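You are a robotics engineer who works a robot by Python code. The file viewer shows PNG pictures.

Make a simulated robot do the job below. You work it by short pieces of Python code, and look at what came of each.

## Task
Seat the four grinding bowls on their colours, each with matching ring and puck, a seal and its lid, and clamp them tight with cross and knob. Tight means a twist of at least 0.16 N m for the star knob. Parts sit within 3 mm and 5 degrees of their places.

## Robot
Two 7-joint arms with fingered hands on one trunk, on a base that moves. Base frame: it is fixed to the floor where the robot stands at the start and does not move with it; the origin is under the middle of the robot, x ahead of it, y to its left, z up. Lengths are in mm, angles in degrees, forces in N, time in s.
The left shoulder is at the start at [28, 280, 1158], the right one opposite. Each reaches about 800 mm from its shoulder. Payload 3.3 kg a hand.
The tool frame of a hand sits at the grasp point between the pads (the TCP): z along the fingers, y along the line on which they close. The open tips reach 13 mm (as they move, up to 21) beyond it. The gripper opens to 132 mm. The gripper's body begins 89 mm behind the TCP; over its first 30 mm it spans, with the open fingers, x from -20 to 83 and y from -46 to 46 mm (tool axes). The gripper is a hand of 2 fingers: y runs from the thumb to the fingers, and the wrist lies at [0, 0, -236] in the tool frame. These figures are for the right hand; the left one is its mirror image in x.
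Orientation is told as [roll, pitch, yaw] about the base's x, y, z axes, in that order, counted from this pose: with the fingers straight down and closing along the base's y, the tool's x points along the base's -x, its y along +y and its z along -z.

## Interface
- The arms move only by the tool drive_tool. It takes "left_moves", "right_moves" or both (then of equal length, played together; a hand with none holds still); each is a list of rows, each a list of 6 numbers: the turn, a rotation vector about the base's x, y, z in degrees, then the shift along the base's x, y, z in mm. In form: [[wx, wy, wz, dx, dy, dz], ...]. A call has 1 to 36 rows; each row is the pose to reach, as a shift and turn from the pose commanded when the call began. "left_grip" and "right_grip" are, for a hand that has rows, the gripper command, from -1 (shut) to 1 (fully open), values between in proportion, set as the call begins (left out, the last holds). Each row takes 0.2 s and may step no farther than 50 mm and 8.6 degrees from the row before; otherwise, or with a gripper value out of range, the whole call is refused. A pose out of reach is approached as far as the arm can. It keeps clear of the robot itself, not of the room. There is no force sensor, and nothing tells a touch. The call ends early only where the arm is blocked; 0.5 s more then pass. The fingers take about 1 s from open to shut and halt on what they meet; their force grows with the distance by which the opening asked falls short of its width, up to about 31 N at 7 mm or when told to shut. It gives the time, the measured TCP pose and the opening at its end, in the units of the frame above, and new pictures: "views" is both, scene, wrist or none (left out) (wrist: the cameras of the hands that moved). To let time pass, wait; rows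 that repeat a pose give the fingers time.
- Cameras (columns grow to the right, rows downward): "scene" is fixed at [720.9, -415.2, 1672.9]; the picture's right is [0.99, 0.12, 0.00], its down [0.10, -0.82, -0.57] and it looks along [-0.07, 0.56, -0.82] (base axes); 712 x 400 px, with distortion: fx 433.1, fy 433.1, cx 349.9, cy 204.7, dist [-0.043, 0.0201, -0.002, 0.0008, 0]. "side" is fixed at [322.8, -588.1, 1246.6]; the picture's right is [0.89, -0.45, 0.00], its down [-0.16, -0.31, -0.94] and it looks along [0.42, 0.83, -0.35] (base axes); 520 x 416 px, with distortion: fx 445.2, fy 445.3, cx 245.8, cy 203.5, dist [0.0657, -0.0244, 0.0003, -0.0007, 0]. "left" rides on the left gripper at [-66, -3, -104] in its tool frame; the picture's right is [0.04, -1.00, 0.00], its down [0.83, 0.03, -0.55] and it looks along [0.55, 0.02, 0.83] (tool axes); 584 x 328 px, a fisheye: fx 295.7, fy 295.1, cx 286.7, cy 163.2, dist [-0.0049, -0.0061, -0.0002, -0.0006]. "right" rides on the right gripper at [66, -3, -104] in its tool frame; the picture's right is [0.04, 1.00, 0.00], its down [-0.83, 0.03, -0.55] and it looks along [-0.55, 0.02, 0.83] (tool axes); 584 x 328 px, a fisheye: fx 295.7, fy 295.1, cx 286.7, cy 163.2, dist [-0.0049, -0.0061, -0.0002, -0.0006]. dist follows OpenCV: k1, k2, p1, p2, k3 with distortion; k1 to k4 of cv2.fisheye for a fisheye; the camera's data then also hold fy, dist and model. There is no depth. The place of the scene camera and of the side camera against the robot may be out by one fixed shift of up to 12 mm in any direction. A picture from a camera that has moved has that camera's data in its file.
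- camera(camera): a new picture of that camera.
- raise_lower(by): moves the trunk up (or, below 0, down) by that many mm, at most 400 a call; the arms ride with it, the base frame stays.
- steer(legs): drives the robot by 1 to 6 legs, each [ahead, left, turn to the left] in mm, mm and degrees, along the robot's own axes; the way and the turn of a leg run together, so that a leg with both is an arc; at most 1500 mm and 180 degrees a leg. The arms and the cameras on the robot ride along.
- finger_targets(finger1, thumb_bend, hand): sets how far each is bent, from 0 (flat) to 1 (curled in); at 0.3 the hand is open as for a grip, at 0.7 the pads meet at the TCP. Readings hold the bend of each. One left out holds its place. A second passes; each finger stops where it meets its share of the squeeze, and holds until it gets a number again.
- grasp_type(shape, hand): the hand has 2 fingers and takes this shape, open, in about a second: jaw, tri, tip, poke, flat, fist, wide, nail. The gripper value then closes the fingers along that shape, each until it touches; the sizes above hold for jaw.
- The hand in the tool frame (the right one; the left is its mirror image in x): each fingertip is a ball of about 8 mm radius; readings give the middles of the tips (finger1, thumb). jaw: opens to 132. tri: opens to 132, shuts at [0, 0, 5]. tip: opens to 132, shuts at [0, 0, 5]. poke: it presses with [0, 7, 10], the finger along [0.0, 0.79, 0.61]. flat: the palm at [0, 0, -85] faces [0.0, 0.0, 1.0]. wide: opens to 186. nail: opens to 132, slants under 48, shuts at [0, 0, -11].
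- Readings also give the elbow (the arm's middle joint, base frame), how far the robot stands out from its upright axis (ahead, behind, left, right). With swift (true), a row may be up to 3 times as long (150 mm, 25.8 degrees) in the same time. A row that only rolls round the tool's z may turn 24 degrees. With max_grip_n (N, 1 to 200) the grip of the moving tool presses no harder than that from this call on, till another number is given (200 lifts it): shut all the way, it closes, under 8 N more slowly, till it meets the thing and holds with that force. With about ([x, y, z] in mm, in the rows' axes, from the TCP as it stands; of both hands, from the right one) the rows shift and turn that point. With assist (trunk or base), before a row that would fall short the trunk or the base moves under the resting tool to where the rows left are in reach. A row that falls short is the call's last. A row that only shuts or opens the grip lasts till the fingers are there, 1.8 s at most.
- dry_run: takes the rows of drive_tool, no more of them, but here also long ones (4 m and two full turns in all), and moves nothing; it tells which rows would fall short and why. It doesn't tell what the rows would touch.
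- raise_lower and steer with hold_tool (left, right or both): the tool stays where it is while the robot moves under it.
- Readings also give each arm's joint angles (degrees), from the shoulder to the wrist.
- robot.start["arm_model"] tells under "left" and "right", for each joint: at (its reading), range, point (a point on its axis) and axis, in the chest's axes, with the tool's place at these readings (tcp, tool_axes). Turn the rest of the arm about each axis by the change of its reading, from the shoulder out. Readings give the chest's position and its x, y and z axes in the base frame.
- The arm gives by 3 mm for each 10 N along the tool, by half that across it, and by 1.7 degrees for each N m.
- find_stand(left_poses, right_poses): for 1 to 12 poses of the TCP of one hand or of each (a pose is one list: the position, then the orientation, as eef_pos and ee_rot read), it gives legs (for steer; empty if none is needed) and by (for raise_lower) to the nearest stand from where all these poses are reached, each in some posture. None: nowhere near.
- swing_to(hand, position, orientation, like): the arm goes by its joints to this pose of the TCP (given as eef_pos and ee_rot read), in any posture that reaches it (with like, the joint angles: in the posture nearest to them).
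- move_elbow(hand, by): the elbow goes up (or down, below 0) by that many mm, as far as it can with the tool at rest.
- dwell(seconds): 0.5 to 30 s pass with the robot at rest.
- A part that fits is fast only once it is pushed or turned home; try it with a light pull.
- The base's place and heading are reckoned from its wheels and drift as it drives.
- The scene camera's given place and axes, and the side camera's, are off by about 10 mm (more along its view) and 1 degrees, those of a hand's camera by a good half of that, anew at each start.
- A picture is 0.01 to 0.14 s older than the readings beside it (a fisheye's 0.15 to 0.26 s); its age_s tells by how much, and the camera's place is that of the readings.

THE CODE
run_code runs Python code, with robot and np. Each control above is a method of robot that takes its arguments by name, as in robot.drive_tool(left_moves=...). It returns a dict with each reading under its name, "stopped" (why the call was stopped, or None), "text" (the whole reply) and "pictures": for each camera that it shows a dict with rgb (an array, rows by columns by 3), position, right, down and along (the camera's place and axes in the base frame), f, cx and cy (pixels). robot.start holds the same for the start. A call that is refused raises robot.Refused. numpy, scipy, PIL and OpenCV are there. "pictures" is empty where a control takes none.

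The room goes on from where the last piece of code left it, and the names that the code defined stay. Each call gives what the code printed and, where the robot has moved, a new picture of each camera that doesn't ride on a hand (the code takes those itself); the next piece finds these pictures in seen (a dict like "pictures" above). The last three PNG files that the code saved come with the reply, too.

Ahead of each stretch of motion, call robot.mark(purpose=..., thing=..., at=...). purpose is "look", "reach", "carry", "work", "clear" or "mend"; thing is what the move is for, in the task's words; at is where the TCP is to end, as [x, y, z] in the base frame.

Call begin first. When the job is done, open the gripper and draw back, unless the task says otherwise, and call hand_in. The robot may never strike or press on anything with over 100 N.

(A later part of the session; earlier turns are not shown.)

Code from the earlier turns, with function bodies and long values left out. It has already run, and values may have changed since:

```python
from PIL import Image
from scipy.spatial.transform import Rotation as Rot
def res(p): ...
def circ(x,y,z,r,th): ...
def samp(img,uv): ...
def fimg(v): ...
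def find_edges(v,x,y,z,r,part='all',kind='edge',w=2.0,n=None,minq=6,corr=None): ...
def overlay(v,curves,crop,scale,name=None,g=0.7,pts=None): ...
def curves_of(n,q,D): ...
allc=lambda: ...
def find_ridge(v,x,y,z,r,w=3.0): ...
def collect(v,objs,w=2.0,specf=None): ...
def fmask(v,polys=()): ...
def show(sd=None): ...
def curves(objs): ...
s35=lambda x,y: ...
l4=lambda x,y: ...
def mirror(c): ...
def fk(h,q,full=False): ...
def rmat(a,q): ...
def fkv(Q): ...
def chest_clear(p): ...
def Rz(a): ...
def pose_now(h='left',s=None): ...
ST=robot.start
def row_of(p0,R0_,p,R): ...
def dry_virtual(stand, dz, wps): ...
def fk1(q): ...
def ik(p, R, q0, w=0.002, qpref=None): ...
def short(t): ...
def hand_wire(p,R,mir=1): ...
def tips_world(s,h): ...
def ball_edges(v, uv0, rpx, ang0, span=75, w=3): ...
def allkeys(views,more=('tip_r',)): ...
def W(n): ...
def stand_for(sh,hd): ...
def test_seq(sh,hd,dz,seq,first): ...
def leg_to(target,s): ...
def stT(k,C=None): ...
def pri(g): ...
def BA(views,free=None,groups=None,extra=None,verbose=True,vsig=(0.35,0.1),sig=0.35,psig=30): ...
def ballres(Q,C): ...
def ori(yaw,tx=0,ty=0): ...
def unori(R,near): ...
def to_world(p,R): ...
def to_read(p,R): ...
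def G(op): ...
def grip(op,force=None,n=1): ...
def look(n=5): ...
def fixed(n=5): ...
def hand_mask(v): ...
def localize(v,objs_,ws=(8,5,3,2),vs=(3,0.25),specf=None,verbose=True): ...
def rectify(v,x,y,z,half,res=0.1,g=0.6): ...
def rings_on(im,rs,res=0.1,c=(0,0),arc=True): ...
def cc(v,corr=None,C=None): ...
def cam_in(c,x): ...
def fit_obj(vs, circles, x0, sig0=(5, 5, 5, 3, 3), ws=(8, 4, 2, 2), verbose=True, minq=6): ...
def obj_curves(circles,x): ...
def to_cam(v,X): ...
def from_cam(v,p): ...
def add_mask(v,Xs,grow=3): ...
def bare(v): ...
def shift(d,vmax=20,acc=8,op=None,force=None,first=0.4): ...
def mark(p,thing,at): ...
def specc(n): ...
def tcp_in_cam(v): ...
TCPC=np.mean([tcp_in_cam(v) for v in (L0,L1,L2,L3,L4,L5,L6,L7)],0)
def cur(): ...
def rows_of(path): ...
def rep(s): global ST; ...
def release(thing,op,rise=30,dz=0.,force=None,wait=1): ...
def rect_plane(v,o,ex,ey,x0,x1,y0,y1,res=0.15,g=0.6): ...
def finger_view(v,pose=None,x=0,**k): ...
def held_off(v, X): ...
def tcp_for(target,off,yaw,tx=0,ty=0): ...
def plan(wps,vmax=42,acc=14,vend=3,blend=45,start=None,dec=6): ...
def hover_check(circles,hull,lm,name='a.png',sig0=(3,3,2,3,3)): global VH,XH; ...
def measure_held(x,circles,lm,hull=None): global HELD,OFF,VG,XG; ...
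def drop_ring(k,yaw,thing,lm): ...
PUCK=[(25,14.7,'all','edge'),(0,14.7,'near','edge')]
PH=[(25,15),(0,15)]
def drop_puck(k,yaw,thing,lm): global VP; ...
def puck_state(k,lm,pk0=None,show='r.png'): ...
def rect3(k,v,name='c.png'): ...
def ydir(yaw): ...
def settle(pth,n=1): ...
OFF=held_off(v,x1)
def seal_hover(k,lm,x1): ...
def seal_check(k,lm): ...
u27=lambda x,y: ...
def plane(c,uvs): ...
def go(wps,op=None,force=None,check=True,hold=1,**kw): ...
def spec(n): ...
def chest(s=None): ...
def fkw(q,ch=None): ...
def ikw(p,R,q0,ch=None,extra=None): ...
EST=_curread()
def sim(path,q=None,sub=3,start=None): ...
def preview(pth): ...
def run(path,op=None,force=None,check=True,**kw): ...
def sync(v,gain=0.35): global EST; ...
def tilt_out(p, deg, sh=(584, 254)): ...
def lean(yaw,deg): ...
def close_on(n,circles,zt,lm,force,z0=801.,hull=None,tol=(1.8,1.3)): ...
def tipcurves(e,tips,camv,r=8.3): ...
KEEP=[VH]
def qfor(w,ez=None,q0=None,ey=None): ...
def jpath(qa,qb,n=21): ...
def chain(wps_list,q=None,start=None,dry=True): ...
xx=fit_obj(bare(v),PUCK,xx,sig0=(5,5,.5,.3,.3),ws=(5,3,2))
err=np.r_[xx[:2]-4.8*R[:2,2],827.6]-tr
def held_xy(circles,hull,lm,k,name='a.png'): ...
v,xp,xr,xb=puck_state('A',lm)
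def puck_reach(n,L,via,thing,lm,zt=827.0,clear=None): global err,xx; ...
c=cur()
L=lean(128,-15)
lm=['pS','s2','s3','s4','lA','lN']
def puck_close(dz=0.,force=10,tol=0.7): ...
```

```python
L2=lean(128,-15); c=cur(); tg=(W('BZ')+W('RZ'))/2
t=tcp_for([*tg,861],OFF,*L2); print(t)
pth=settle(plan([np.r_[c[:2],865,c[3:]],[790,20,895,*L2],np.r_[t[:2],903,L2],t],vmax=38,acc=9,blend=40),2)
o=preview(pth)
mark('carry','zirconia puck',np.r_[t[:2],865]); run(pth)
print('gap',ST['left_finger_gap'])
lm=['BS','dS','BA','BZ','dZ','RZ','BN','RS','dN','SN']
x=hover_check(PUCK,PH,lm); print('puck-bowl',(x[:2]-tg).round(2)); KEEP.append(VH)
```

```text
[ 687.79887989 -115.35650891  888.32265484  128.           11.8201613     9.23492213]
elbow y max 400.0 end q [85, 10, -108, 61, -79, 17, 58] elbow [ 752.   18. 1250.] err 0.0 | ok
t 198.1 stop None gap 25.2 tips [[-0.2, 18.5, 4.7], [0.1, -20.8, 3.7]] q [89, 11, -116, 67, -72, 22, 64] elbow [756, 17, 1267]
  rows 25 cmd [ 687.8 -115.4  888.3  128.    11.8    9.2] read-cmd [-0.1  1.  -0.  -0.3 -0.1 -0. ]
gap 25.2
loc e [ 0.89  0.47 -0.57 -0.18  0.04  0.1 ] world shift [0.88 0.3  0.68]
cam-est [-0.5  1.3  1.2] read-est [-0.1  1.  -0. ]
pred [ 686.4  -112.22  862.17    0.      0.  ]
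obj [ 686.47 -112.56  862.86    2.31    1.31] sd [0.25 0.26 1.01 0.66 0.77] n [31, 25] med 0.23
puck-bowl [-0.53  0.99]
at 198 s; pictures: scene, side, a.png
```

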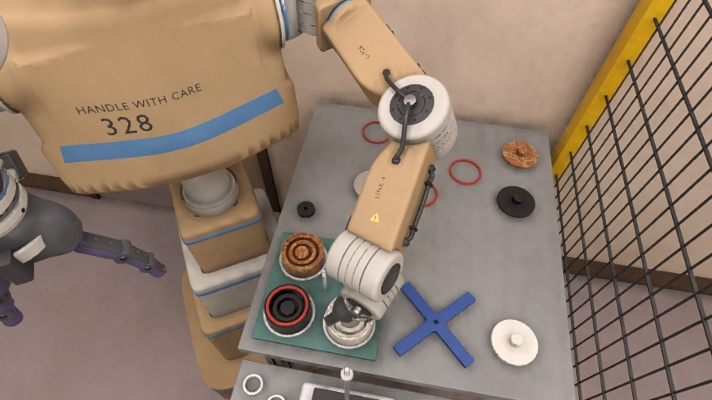

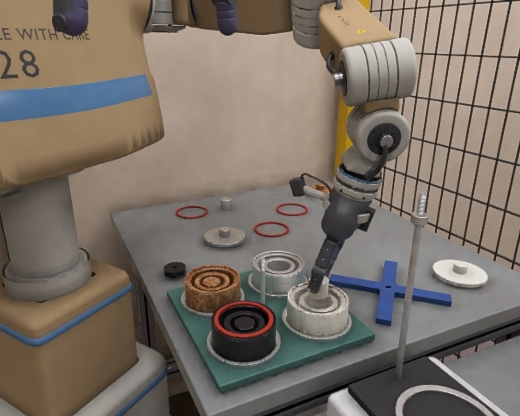

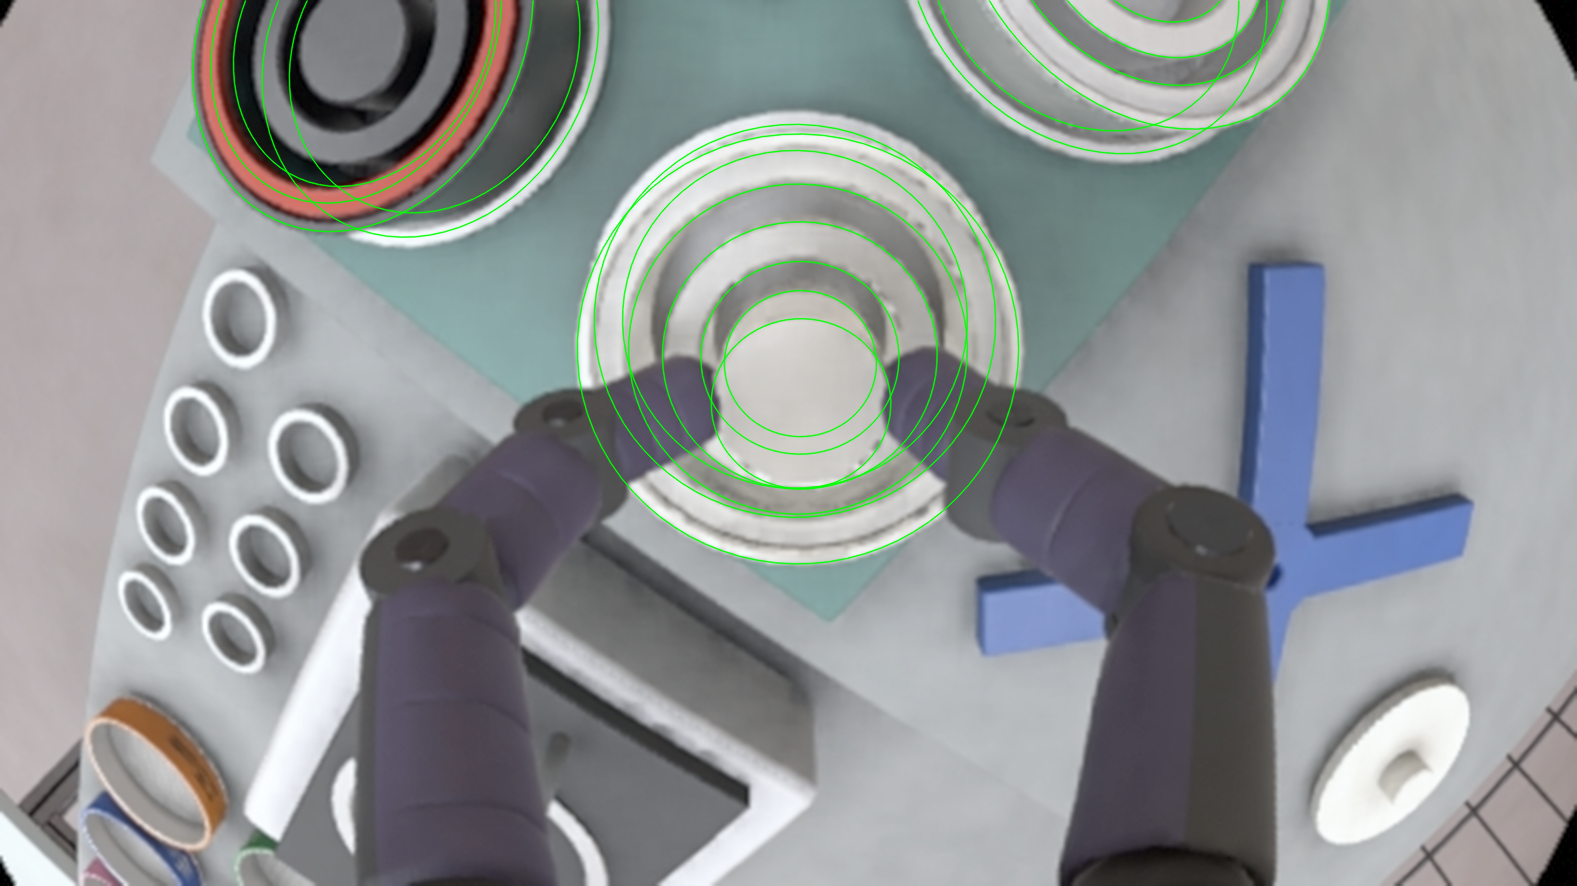

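```python
def puck_lower(k,x,tg,thing,lm):
    A=Rot.from_rotvec(np.radians([x[3],x[4],0])).as_matrix(); mid=x[:3]+A@[0,0,12.5]
    c=cur(); d=np.r_[-0.7*(mid[:2]-tg),863.6-c[2]]
    go([c+np.r_[d[:2],0.4*d[2],0,0,0],c+np.r_[d,0,0,0]],vmax=14,acc=6,blend=6,hold=1)
    v,x,xb=held_xy(PUCK[:1],PH,lm,k); A=Rot.from_rotvec(np.radians([x[3],x[4],0])).as_matrix(); top=x[:3]+A@[0,0,25]; print('top-tg',(top[:2]-tg).round(1))
    if np.linalg.norm(top[:2]-tg)>1.5: raise RuntimeError('off')
    release(thing,35,rise=0)
    v,xp,xr,xb=puck_state(k,lm); KEEP.append(v); rect3(k,v)
puck_lower('Z',x,tg,'zirconia puck',lm)
```

```text
t 199.1 stop None gap 25.3 tips [[-0.6, 20.6, 4.8], [0.1, -20.8, 3.7]] q [86, 10, -117, 63, -70, 22, 62] elbow [747, 13, 1252]
  rows 5 cmd [ 687.8 -115.2  863.6  128.    11.8    9.2] read-cmd [-0.4  1.   1.5 -0.3 -0.  -0.1]
obj [ 686.49 -112.43  838.88    1.01    1.32] sd [0.99 0.95 0.9  2.29 2.24] n [25] med 0.17
obj [ 685.31 -113.76  815.52   -0.03   -0.04] sd [0.24 0.31 0.43 0.3  0.3 ] n [11, 31] med 0.67
TCP cam [ 687.1 -113.5  866.4] read [ 687.4 -114.2  865.1] held-bowl [ 1.2  1.3 23.4  1.   1.4]
top-tg [0.1 0.7]
t 200.6 stop None gap 35.1 tips [[0.0, 24.4, 4.7], [0.8, -25.2, 4.1]] q [86, 10, -117, 62, -70, 22, 62] elbow [751, 11, 1250]
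  rows 1 cmd [ 687.8 -115.2  863.6  128.    11.8    9.2] read-cmd [-0.2  1.   1.2 -0.3 -0.  -0.1]
cam-est [-0.7  2.   1.2] read-est [-0.2  1.   1.2]
obj [ 687.41 -113.67  825.03   -0.01   -0.01] sd [0.29 0.24 0.2  0.2  0.2 ] n [16, 19] med 0.28
obj [ 683.52 -114.66  824.99    0.     -0.01] sd [0.29 0.24 0.2  0.2  0.2 ] n [28] med 0.4
obj [ 685.38 -113.9   815.49   -0.02   -0.05] sd [0.24 0.32 0.39 0.29 0.3 ] n [13, 30] med 0.5
PUCK-BOWL [-1.9 -0.8] RING-BOWL [2.  0.2]
at 201 s; pictures: scene, side, a.png, r.png, c.png
```

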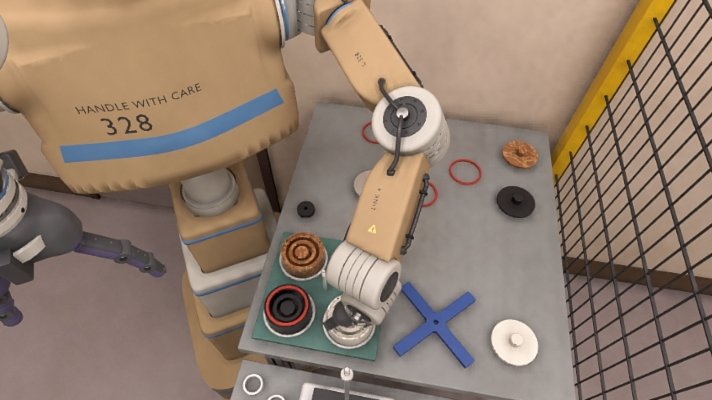

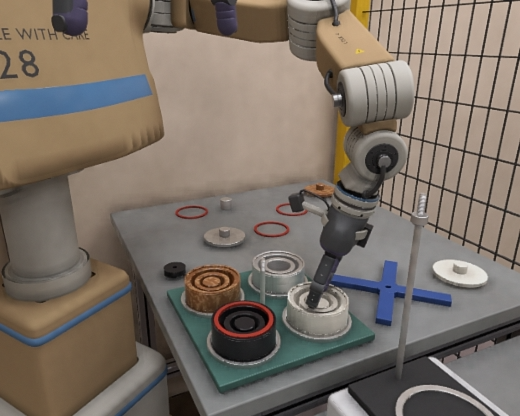

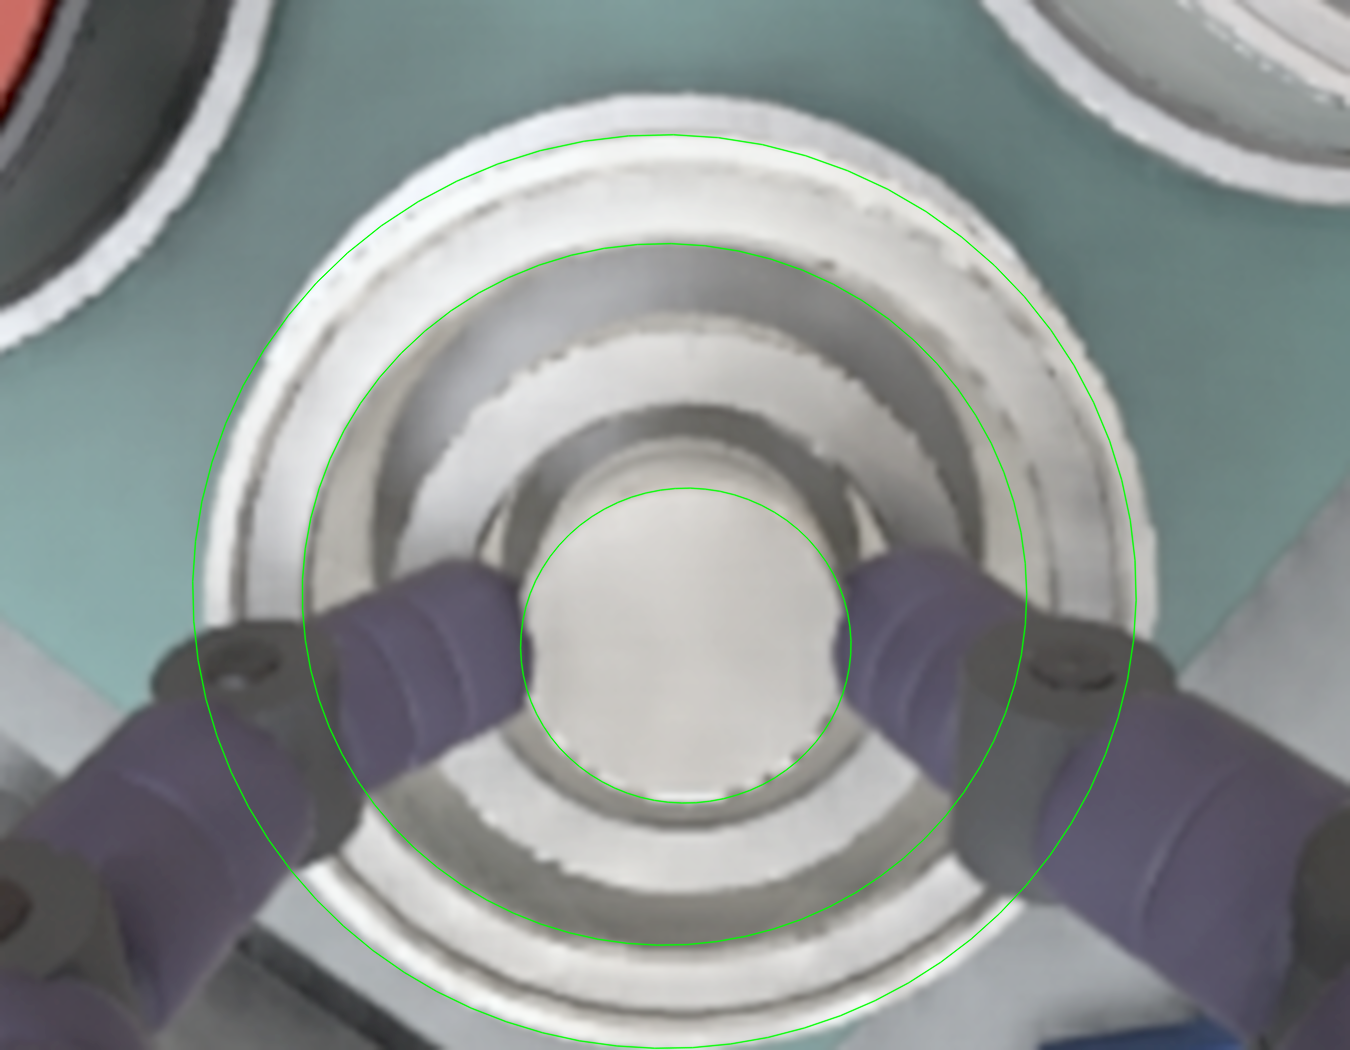

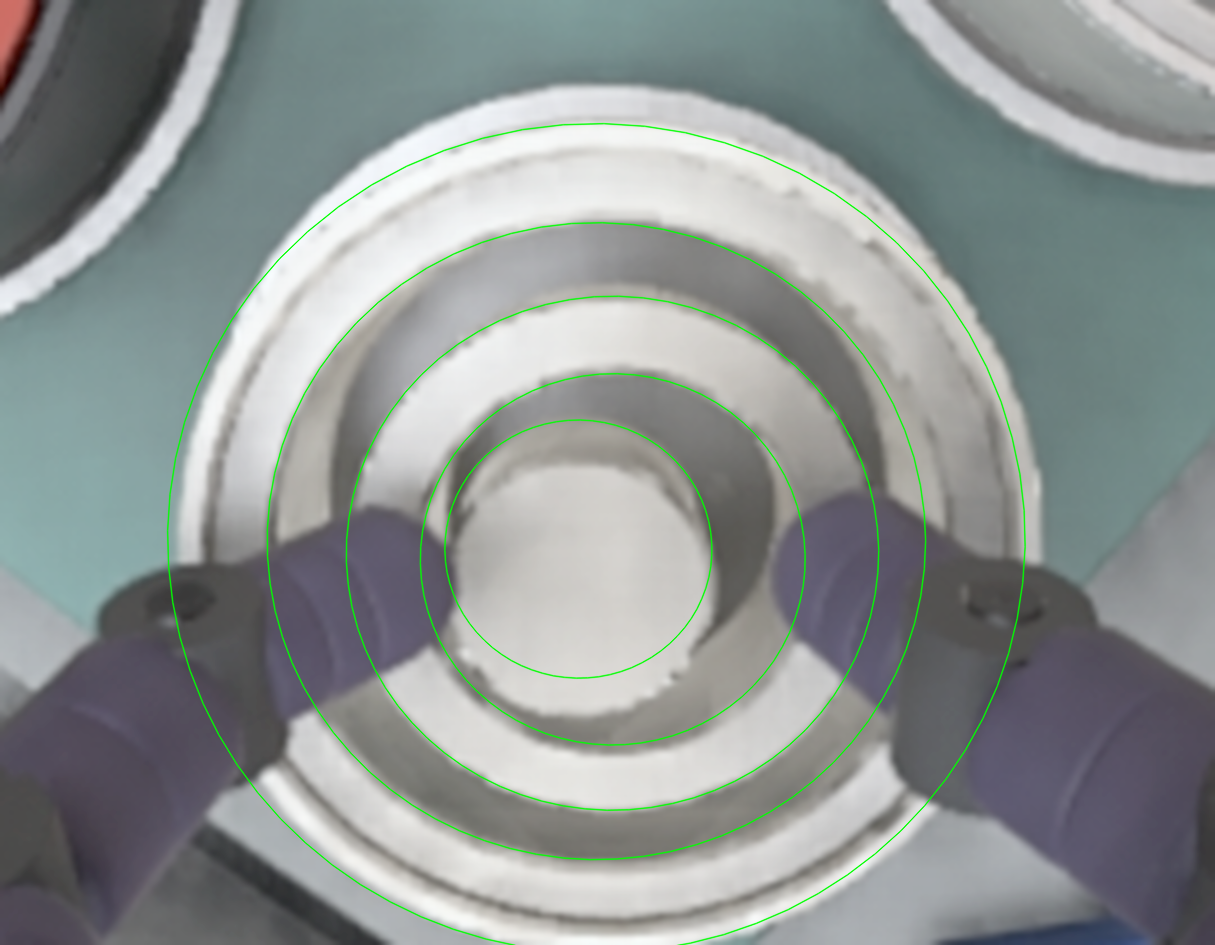

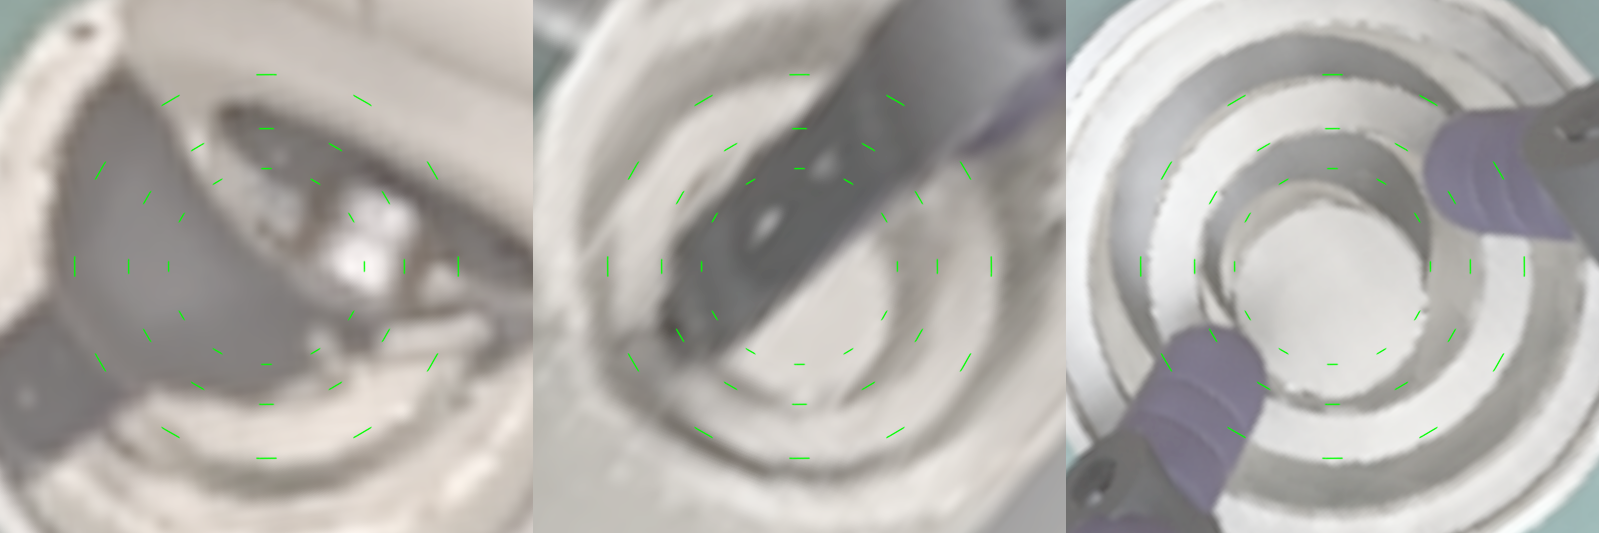

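```python
lmZ=['BS','dS','BZ','dZ','RZ','BN','RS','dN','SN']
v=look(); localize(v,lmZ,ws=(5,3,2,2))
def rectk(v,k,pk=None,res=.08,half=48,name='c.png',z=850.6):
    im=rectify(v,*W('B'+k),z,half,res=res,g=1.3); n=im.shape[0]
    im=rings_on(im,[20.7,28.8,35.4],res=res)
    if pk is not None: im=rings_on(im,[14.5],res=res,c=tuple(np.array(pk[:2])-W('B'+k)))
    Image.fromarray(im).save(name)
xp=fit_obj(v,[(25.7,14.4,'all','edge')],[686.3,-118.2,825],sig0=(2,2,.2,.2,.2),ws=(3,2,2))
print(xp[:2]-W('BZ')); rectk(v,'Z',xp)
```

```text
loc e [ 0.5  -2.12 -1.26 -0.24 -0.05 -0.06] world shift [-0.99  2.25  0.51]
obj [ 686.34 -118.46  824.98    0.01    0.01] sd [0.22 0.21 0.2  0.2  0.2 ] n [46] med 0.49
[-0.16229515 -5.25941097]
at 201 s; pictures: c.png
```

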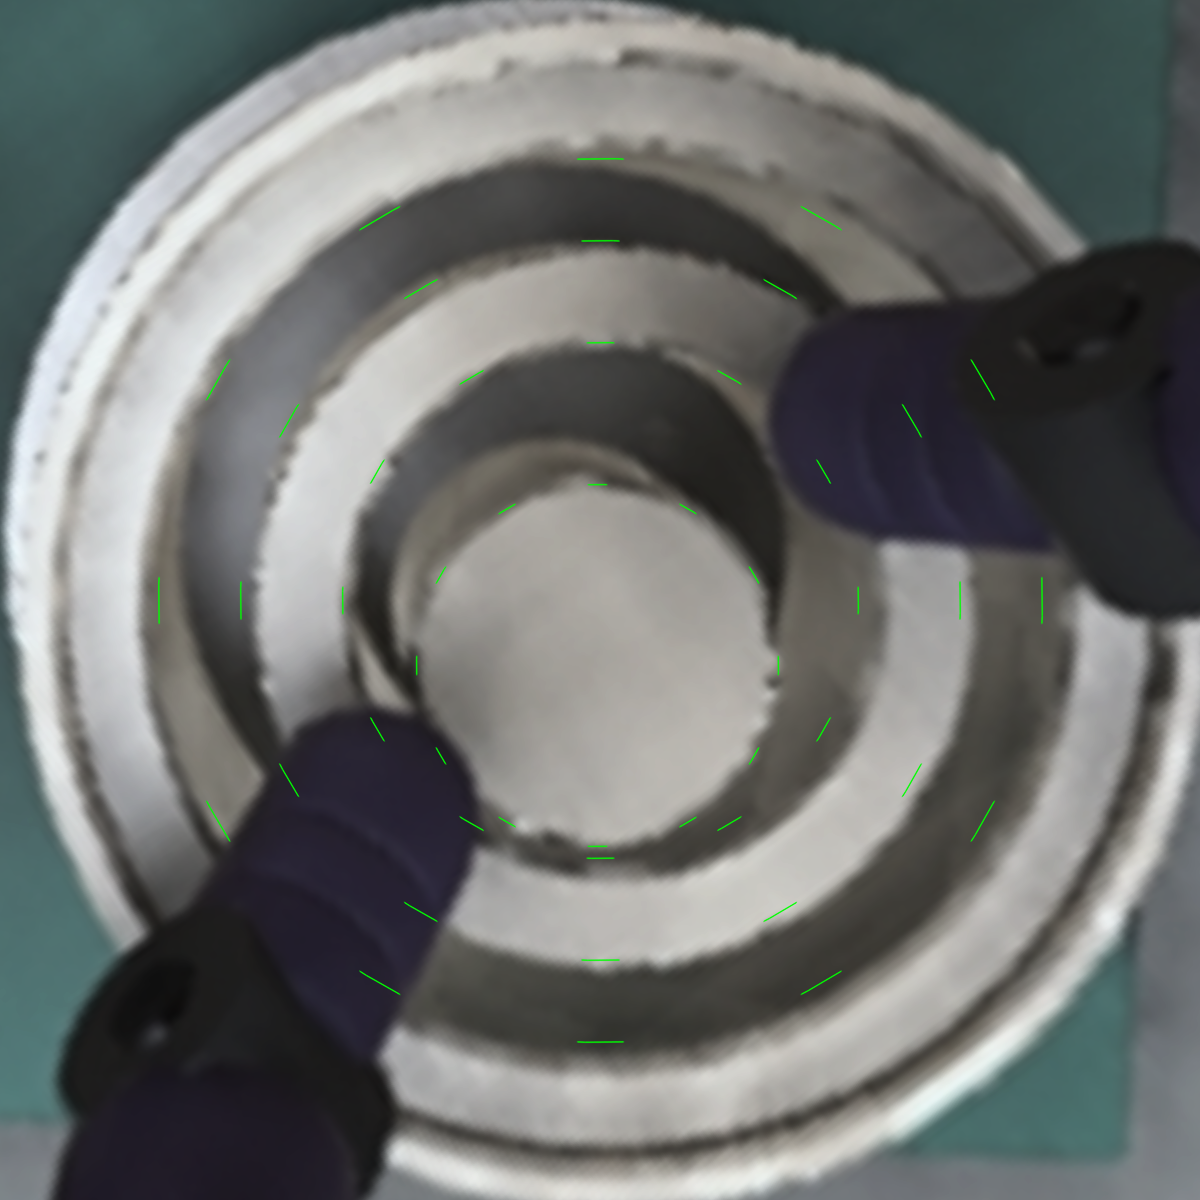

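```python
sync(v)
L=lean(100,-8); R=ori(*L); c=cur()
t=np.r_[xp[:2]+[-0.3,-3.5]-4.8*R[:2,2],868.5,L]
mark('mend','zirconia puck',np.r_[t[:2]+[0,5],861])
pth=settle(plan([np.r_[c[:2],870,c[3:]],t],vmax=20,acc=8,blend=3),1); o=preview(pth)
run(pth,op=0,force=20)
if ST['left_finger_gap']>3: grip(0,force=20)
v=look(); localize(v,lmZ,ws=(5,3,2,2)); tr=sync(v); ball=from_cam(v,TCPC)+R@np.mean(ST['left_fingertips'],0); print('ball',ball.round(1),'rel puck',(ball[:2]-xp[:2]).round(1))
rectk(v,'Z',xp)
```

```text
cam-est [-0.5  1.3  0.9] read-est [0.1 0.4 0.9]
elbow y max 13.0 end q [90, 9, -121, 74, -65, 14, 46] elbow [ 746.    9. 1271.] err 0.0 | ok
t 202.6 stop None gap 0.1 tips [[0.0, 5.0, 5.0], [0.7, -4.8, 3.8]] q [90, 8, -122, 73, -64, 14, 46] elbow [743, 9, 1272]
  rows 8 cmd [ 686.2 -122.6  868.5  100.     7.9    1.4] read-cmd [ 1.3 -1.  -0.9  0.1 -0.1  0.2]
loc e [ 0.26  0.05 -0.13 -0.1   0.25 -0.14] world shift [0.25 0.04 0.14]
cam-est [ 0.5 -0.2 -1.3] read-est [ 1.3 -1.  -0.9]
ball [ 686.5 -122.5  862.8] rel puck [ 0.2 -4.1]
at 203 s; pictures: scene, side, c.png
```

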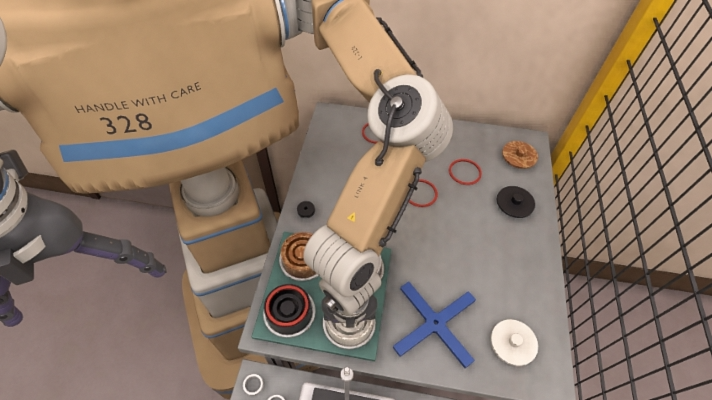

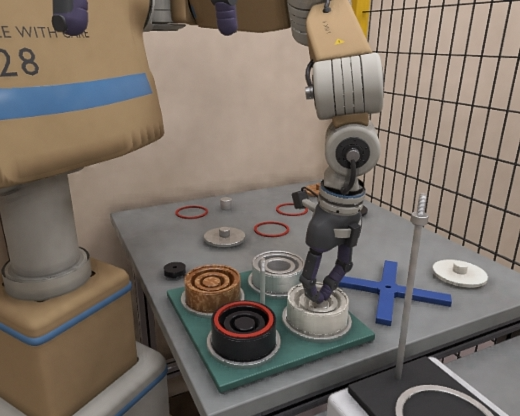

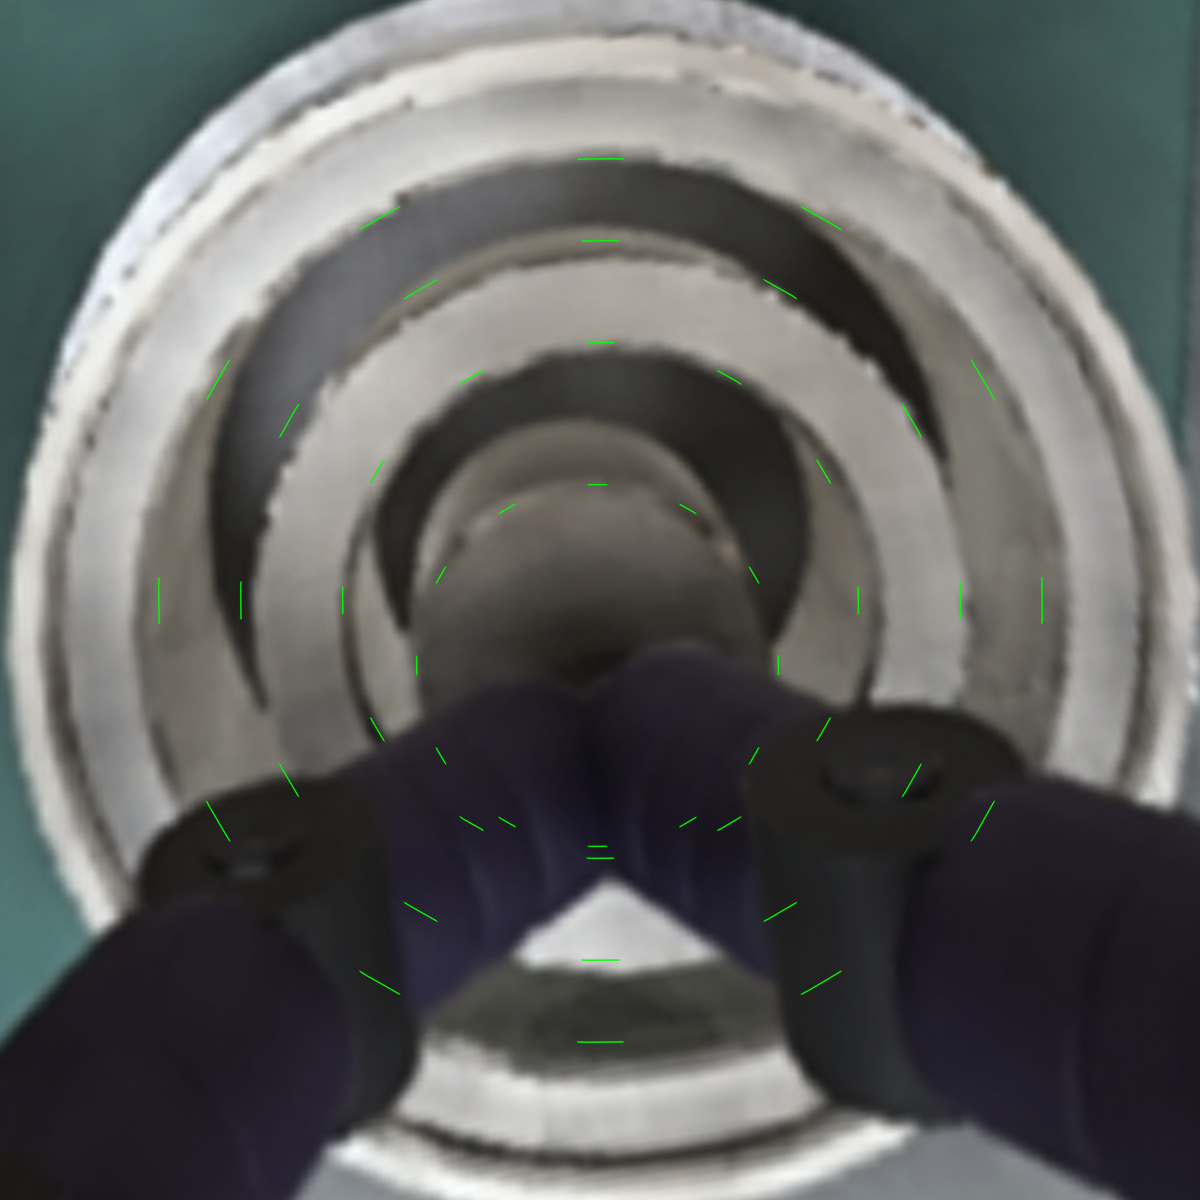

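```python
c=cur(); pth=[c+[0,0,-3,0,0,0],c+[0,0,-5.3,0,0,0],c+[0,0,-6.5,0,0,0]]+[c+[0.1*k,1.3*k,-6.5,0,0,0] for k in (1,2,3,4)]+[c+[0.4,5.2,-6.5,0,0,0]]*2
run(np.array(pth),check=False)
v=look(); localize(v,lmZ,ws=(5,3,2,2)); ball=from_cam(v,TCPC)+R@np.mean(ST['left_fingertips'],0); print('ball',ball.round(1))
rectk(v,'Z',W('BZ'))
```

```text
t 204.5 stop None gap 0.1 tips [[0.0, 5.0, 5.0], [0.7, -4.8, 3.8]] q [90, 9, -122, 75, -64, 13, 46] elbow [745, 14, 1271]
  rows 9 cmd [ 686.7 -117.5  861.8  100.     7.9    1.4] read-cmd [ 0.3 -1.8  1.4 -0.3 -0.3  0.1]
loc e [ 0.6   0.14 -0.44 -0.16  0.32 -0.04] world shift [0.59 0.14 0.45]
ball [ 686.2 -119.6  859.4]
at 205 s; pictures: scene, side, c.png
```

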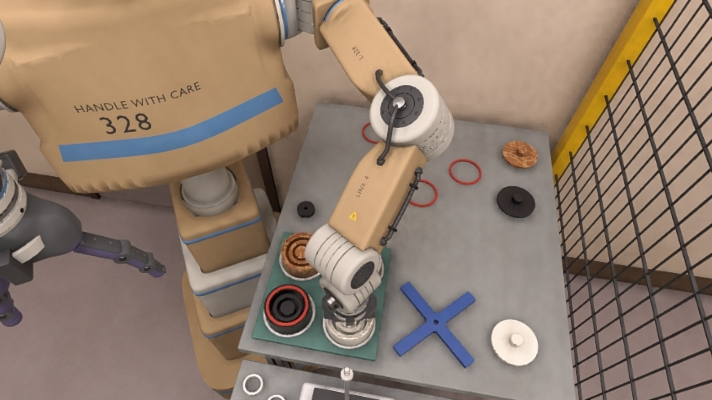

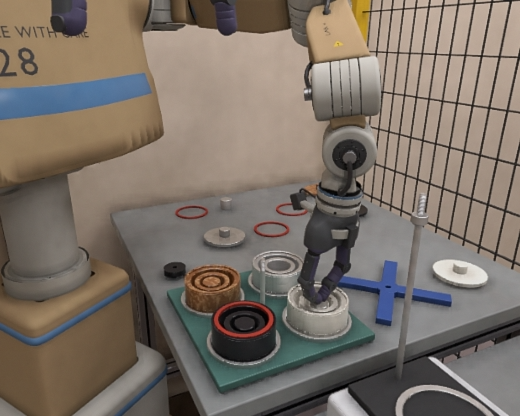

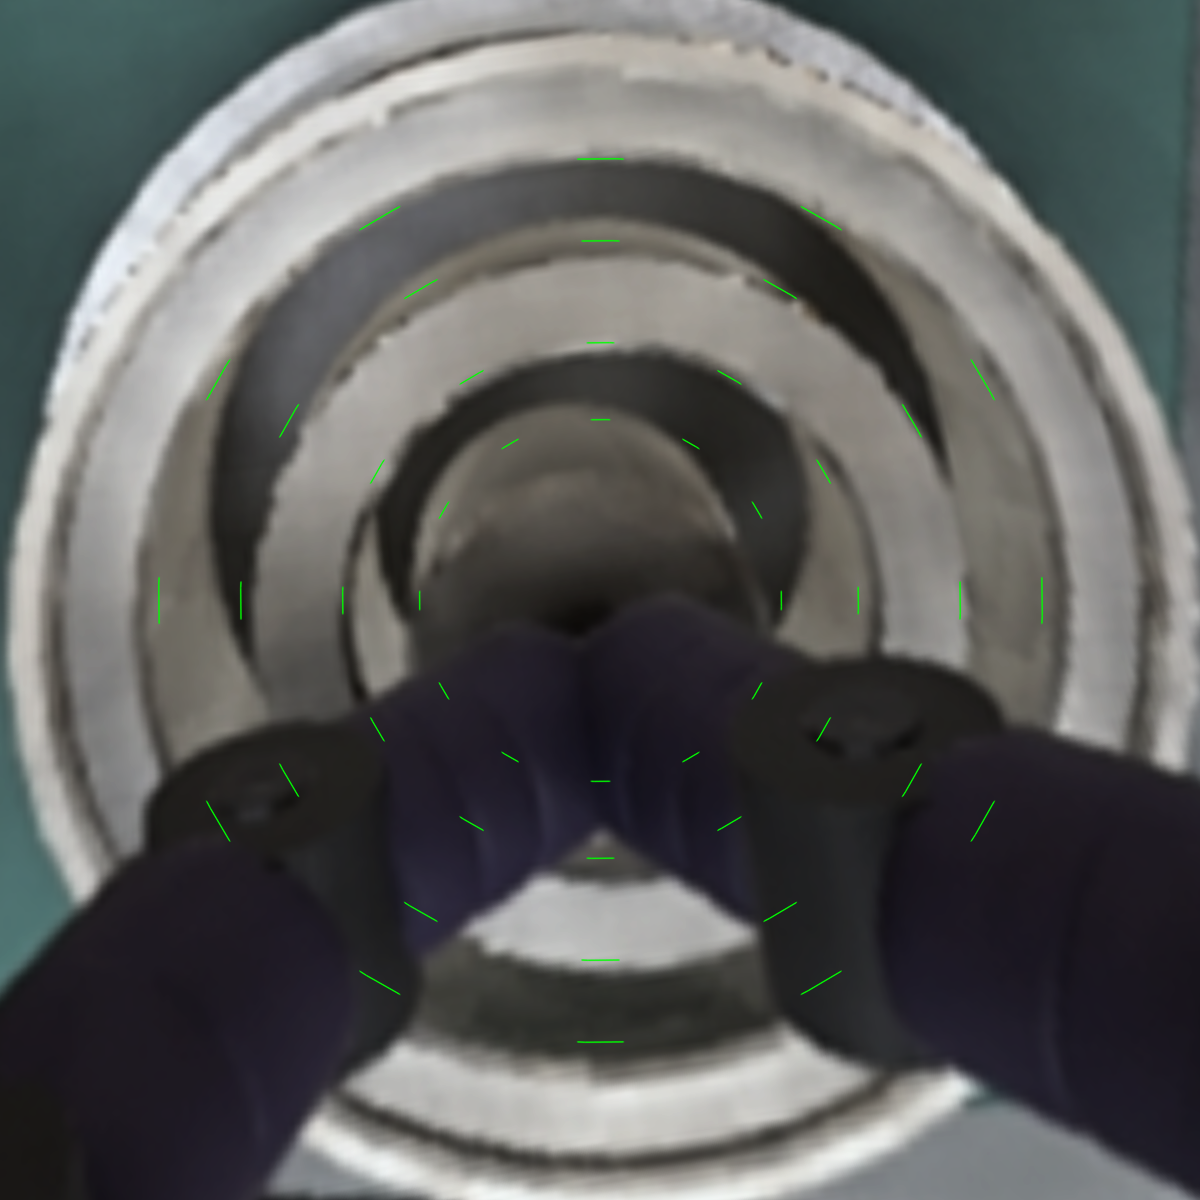

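```python
c=cur(); pth=[c+[0,0,-1.2,0,0,0],c+[0,0,-2.2,0,0,0]]+[c+[0.2*k,1.1*k,-2.2,0,0,0] for k in (1,2,3,4)]+[c+[0.8,4.4,-2.2,0,0,0]]*2
run(np.array(pth),check=False)
v=look(); localize(v,lmZ,ws=(5,3,2,2)); ball=from_cam(v,TCPC)+R@np.mean(ST['left_fingertips'],0); print('ball',ball.round(1))
rectk(v,'Z',W('BZ'))
```

```text
t 206.2 stop None gap 0.1 tips [[0.0, 5.5, 3.5], [0.2, -4.2, 4.3]] q [90, 10, -122, 76, -64, 12, 47] elbow [749, 14, 1269]
  rows 8 cmd [ 687.5 -113.1  859.6  100.     7.9    1.4] read-cmd [ 0.1 -1.8  4.1 -0.2 -0.3 -0. ]
loc e [ 1.78 -1.62 -0.22 -0.17  0.34 -0.06] world shift [ 1.56  1.77 -0.52]
ball [ 685.9 -115.2  859.9]
at 206 s; pictures: scene, side, c.png
```

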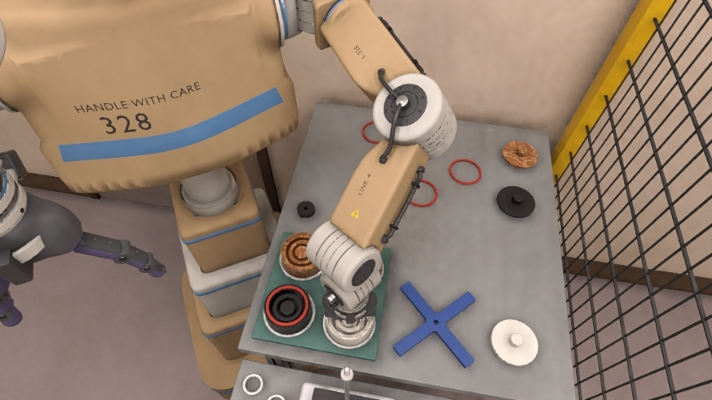

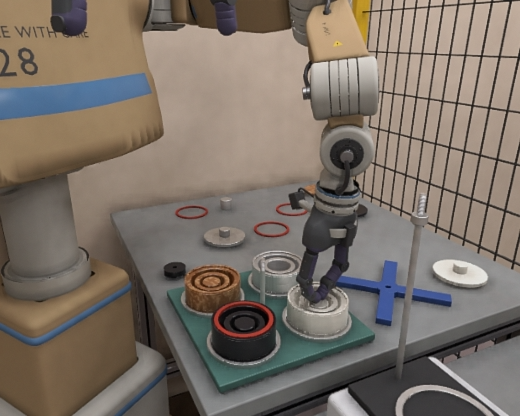

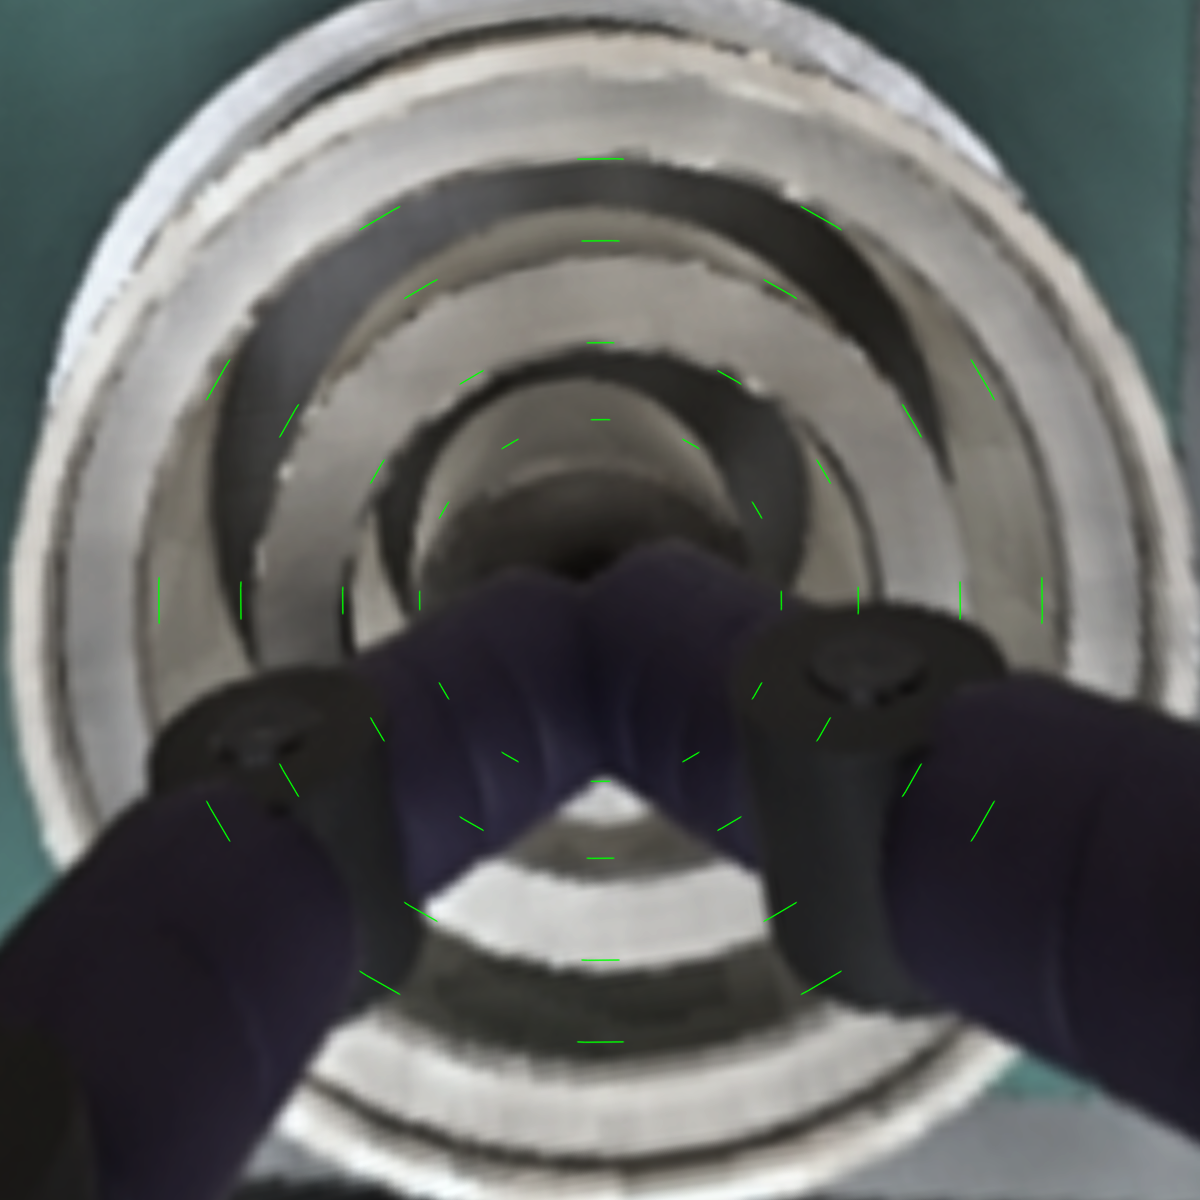

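```python
c=cur(); g=np.r_[686.0,-133.2,860.6,c[3:]]
up=lambda p,z:np.r_[p[:2],z,p[3:]]
pth=[np.r_[c[0]-0.5,c[1]-2,863,c[3:]],np.r_[c[0]-0.8,c[1]-3,866.5,c[3:]],np.r_[686.3,-122,867,c[3:]],np.r_[686,-130,867,c[3:]],up(g,866),up(g,863.5),up(g,861.5),g,g]
run(np.array(pth),check=False)
v=look(); localize(v,lmZ,ws=(5,3,2,2)); ball=from_cam(v,TCPC)+R@np.mean(ST['left_fingertips'],0); print('ball',ball.round(1))
rectk(v,'Z',W('BZ'))
```

```text
t 208.1 stop None gap 0.1 tips [[0.0, 5.5, 3.5], [-0.2, -5.1, 3.3]] q [89, 6, -123, 68, -64, 16, 44] elbow [732, 3, 1268]
  rows 9 cmd [ 686.  -133.2  860.6  100.     7.9    1.4] read-cmd [-0.8 -0.6  3.5 -0.3 -0.   0.1]
loc e [ 0.25 -0.48 -1.27 -0.15  0.31 -0.02] world shift [0.13 1.   0.94]
ball [ 685.5 -132.3  860.4]
at 208 s; pictures: scene, side, c.png
```

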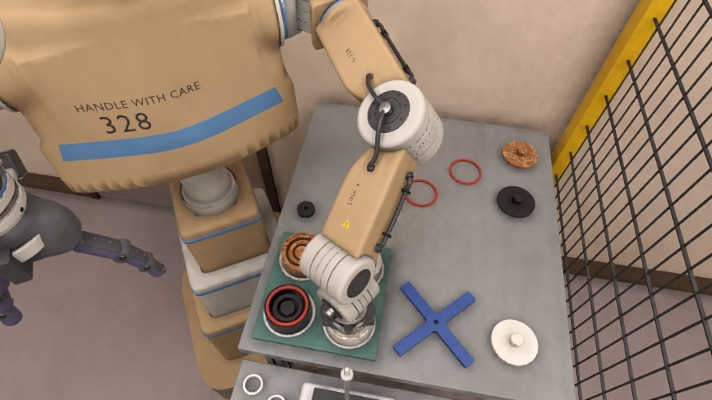

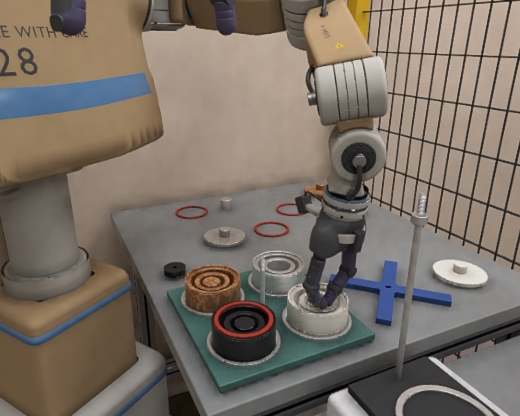

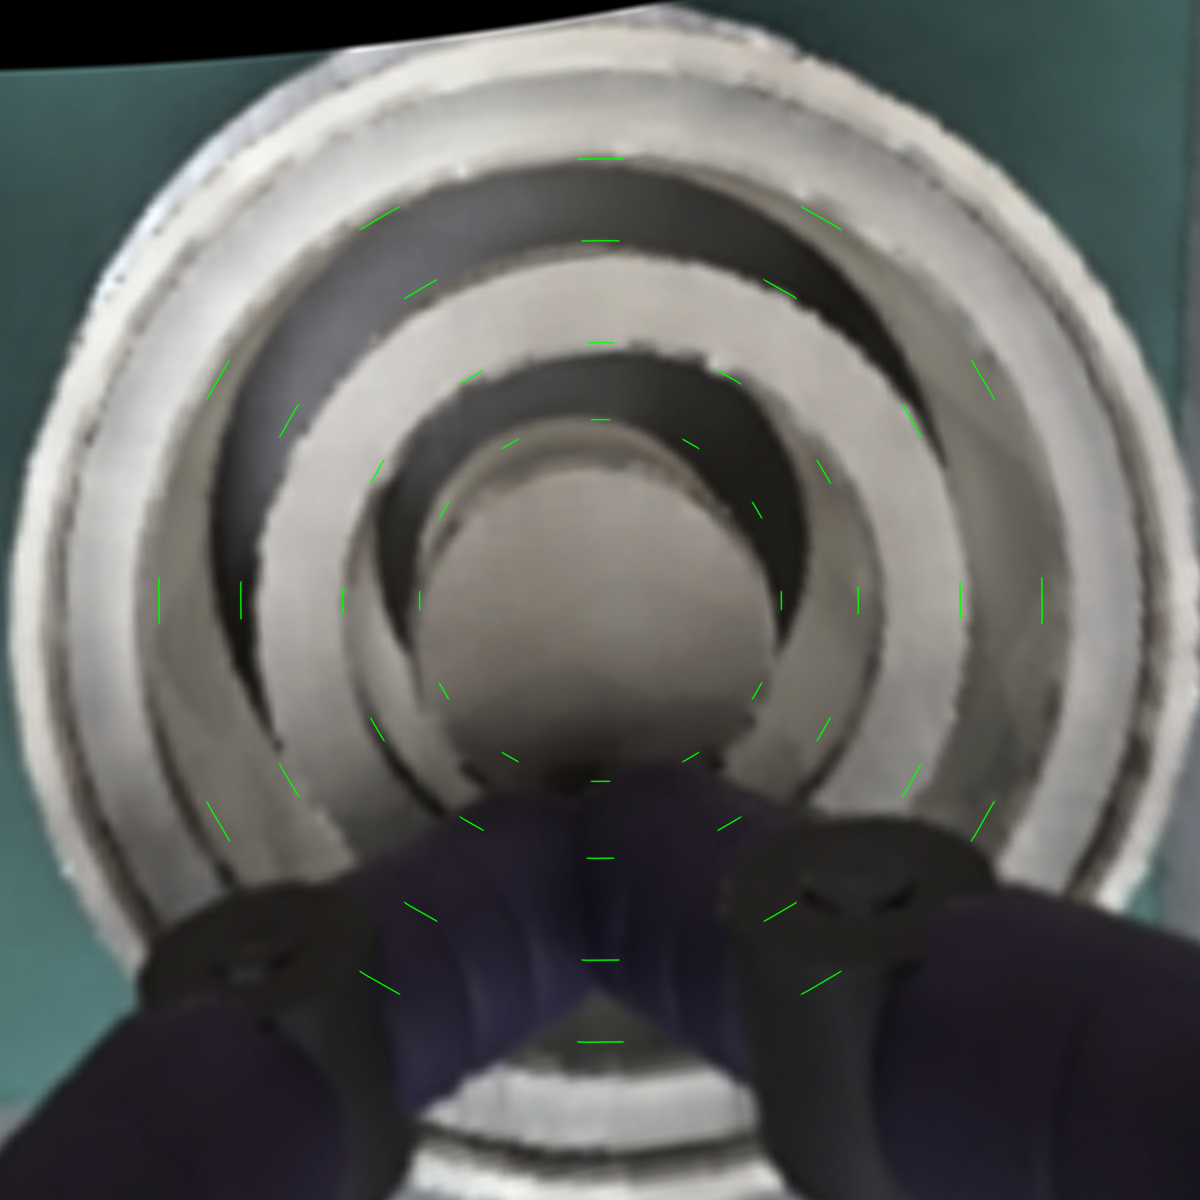

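```python
c=cur(); pth=[c+[0.1*k,1.12*k,0,0,0,0] for k in (1,2,3,4)]+[c+[0.4,4.5,0,0,0,0]]*2
run(np.array(pth),check=False)
v=look(); localize(v,lmZ,ws=(5,3,2,2)); ball=from_cam(v,TCPC)+R@np.mean(ST['left_fingertips'],0); print('ball',ball.round(1))
rectk(v,'Z',W('BZ'))
```

```text
t 209.6 stop None gap 0.1 tips [[0.0, 5.5, 3.5], [0.4, -4.3, 3.5]] q [89, 7, -123, 70, -64, 15, 45] elbow [736, 4, 1267]
  rows 6 cmd [ 686.4 -128.7  860.6  100.     7.9    1.4] read-cmd [-0.7 -1.5  2.9 -0.4 -0.1 -0. ]
loc e [ 1.37  0.26 -0.46 -0.1   0.27  0.03] world shift [1.37 0.14 0.52]
ball [ 685.  -130.7  859.5]
at 210 s; pictures: scene, side, c.png
```

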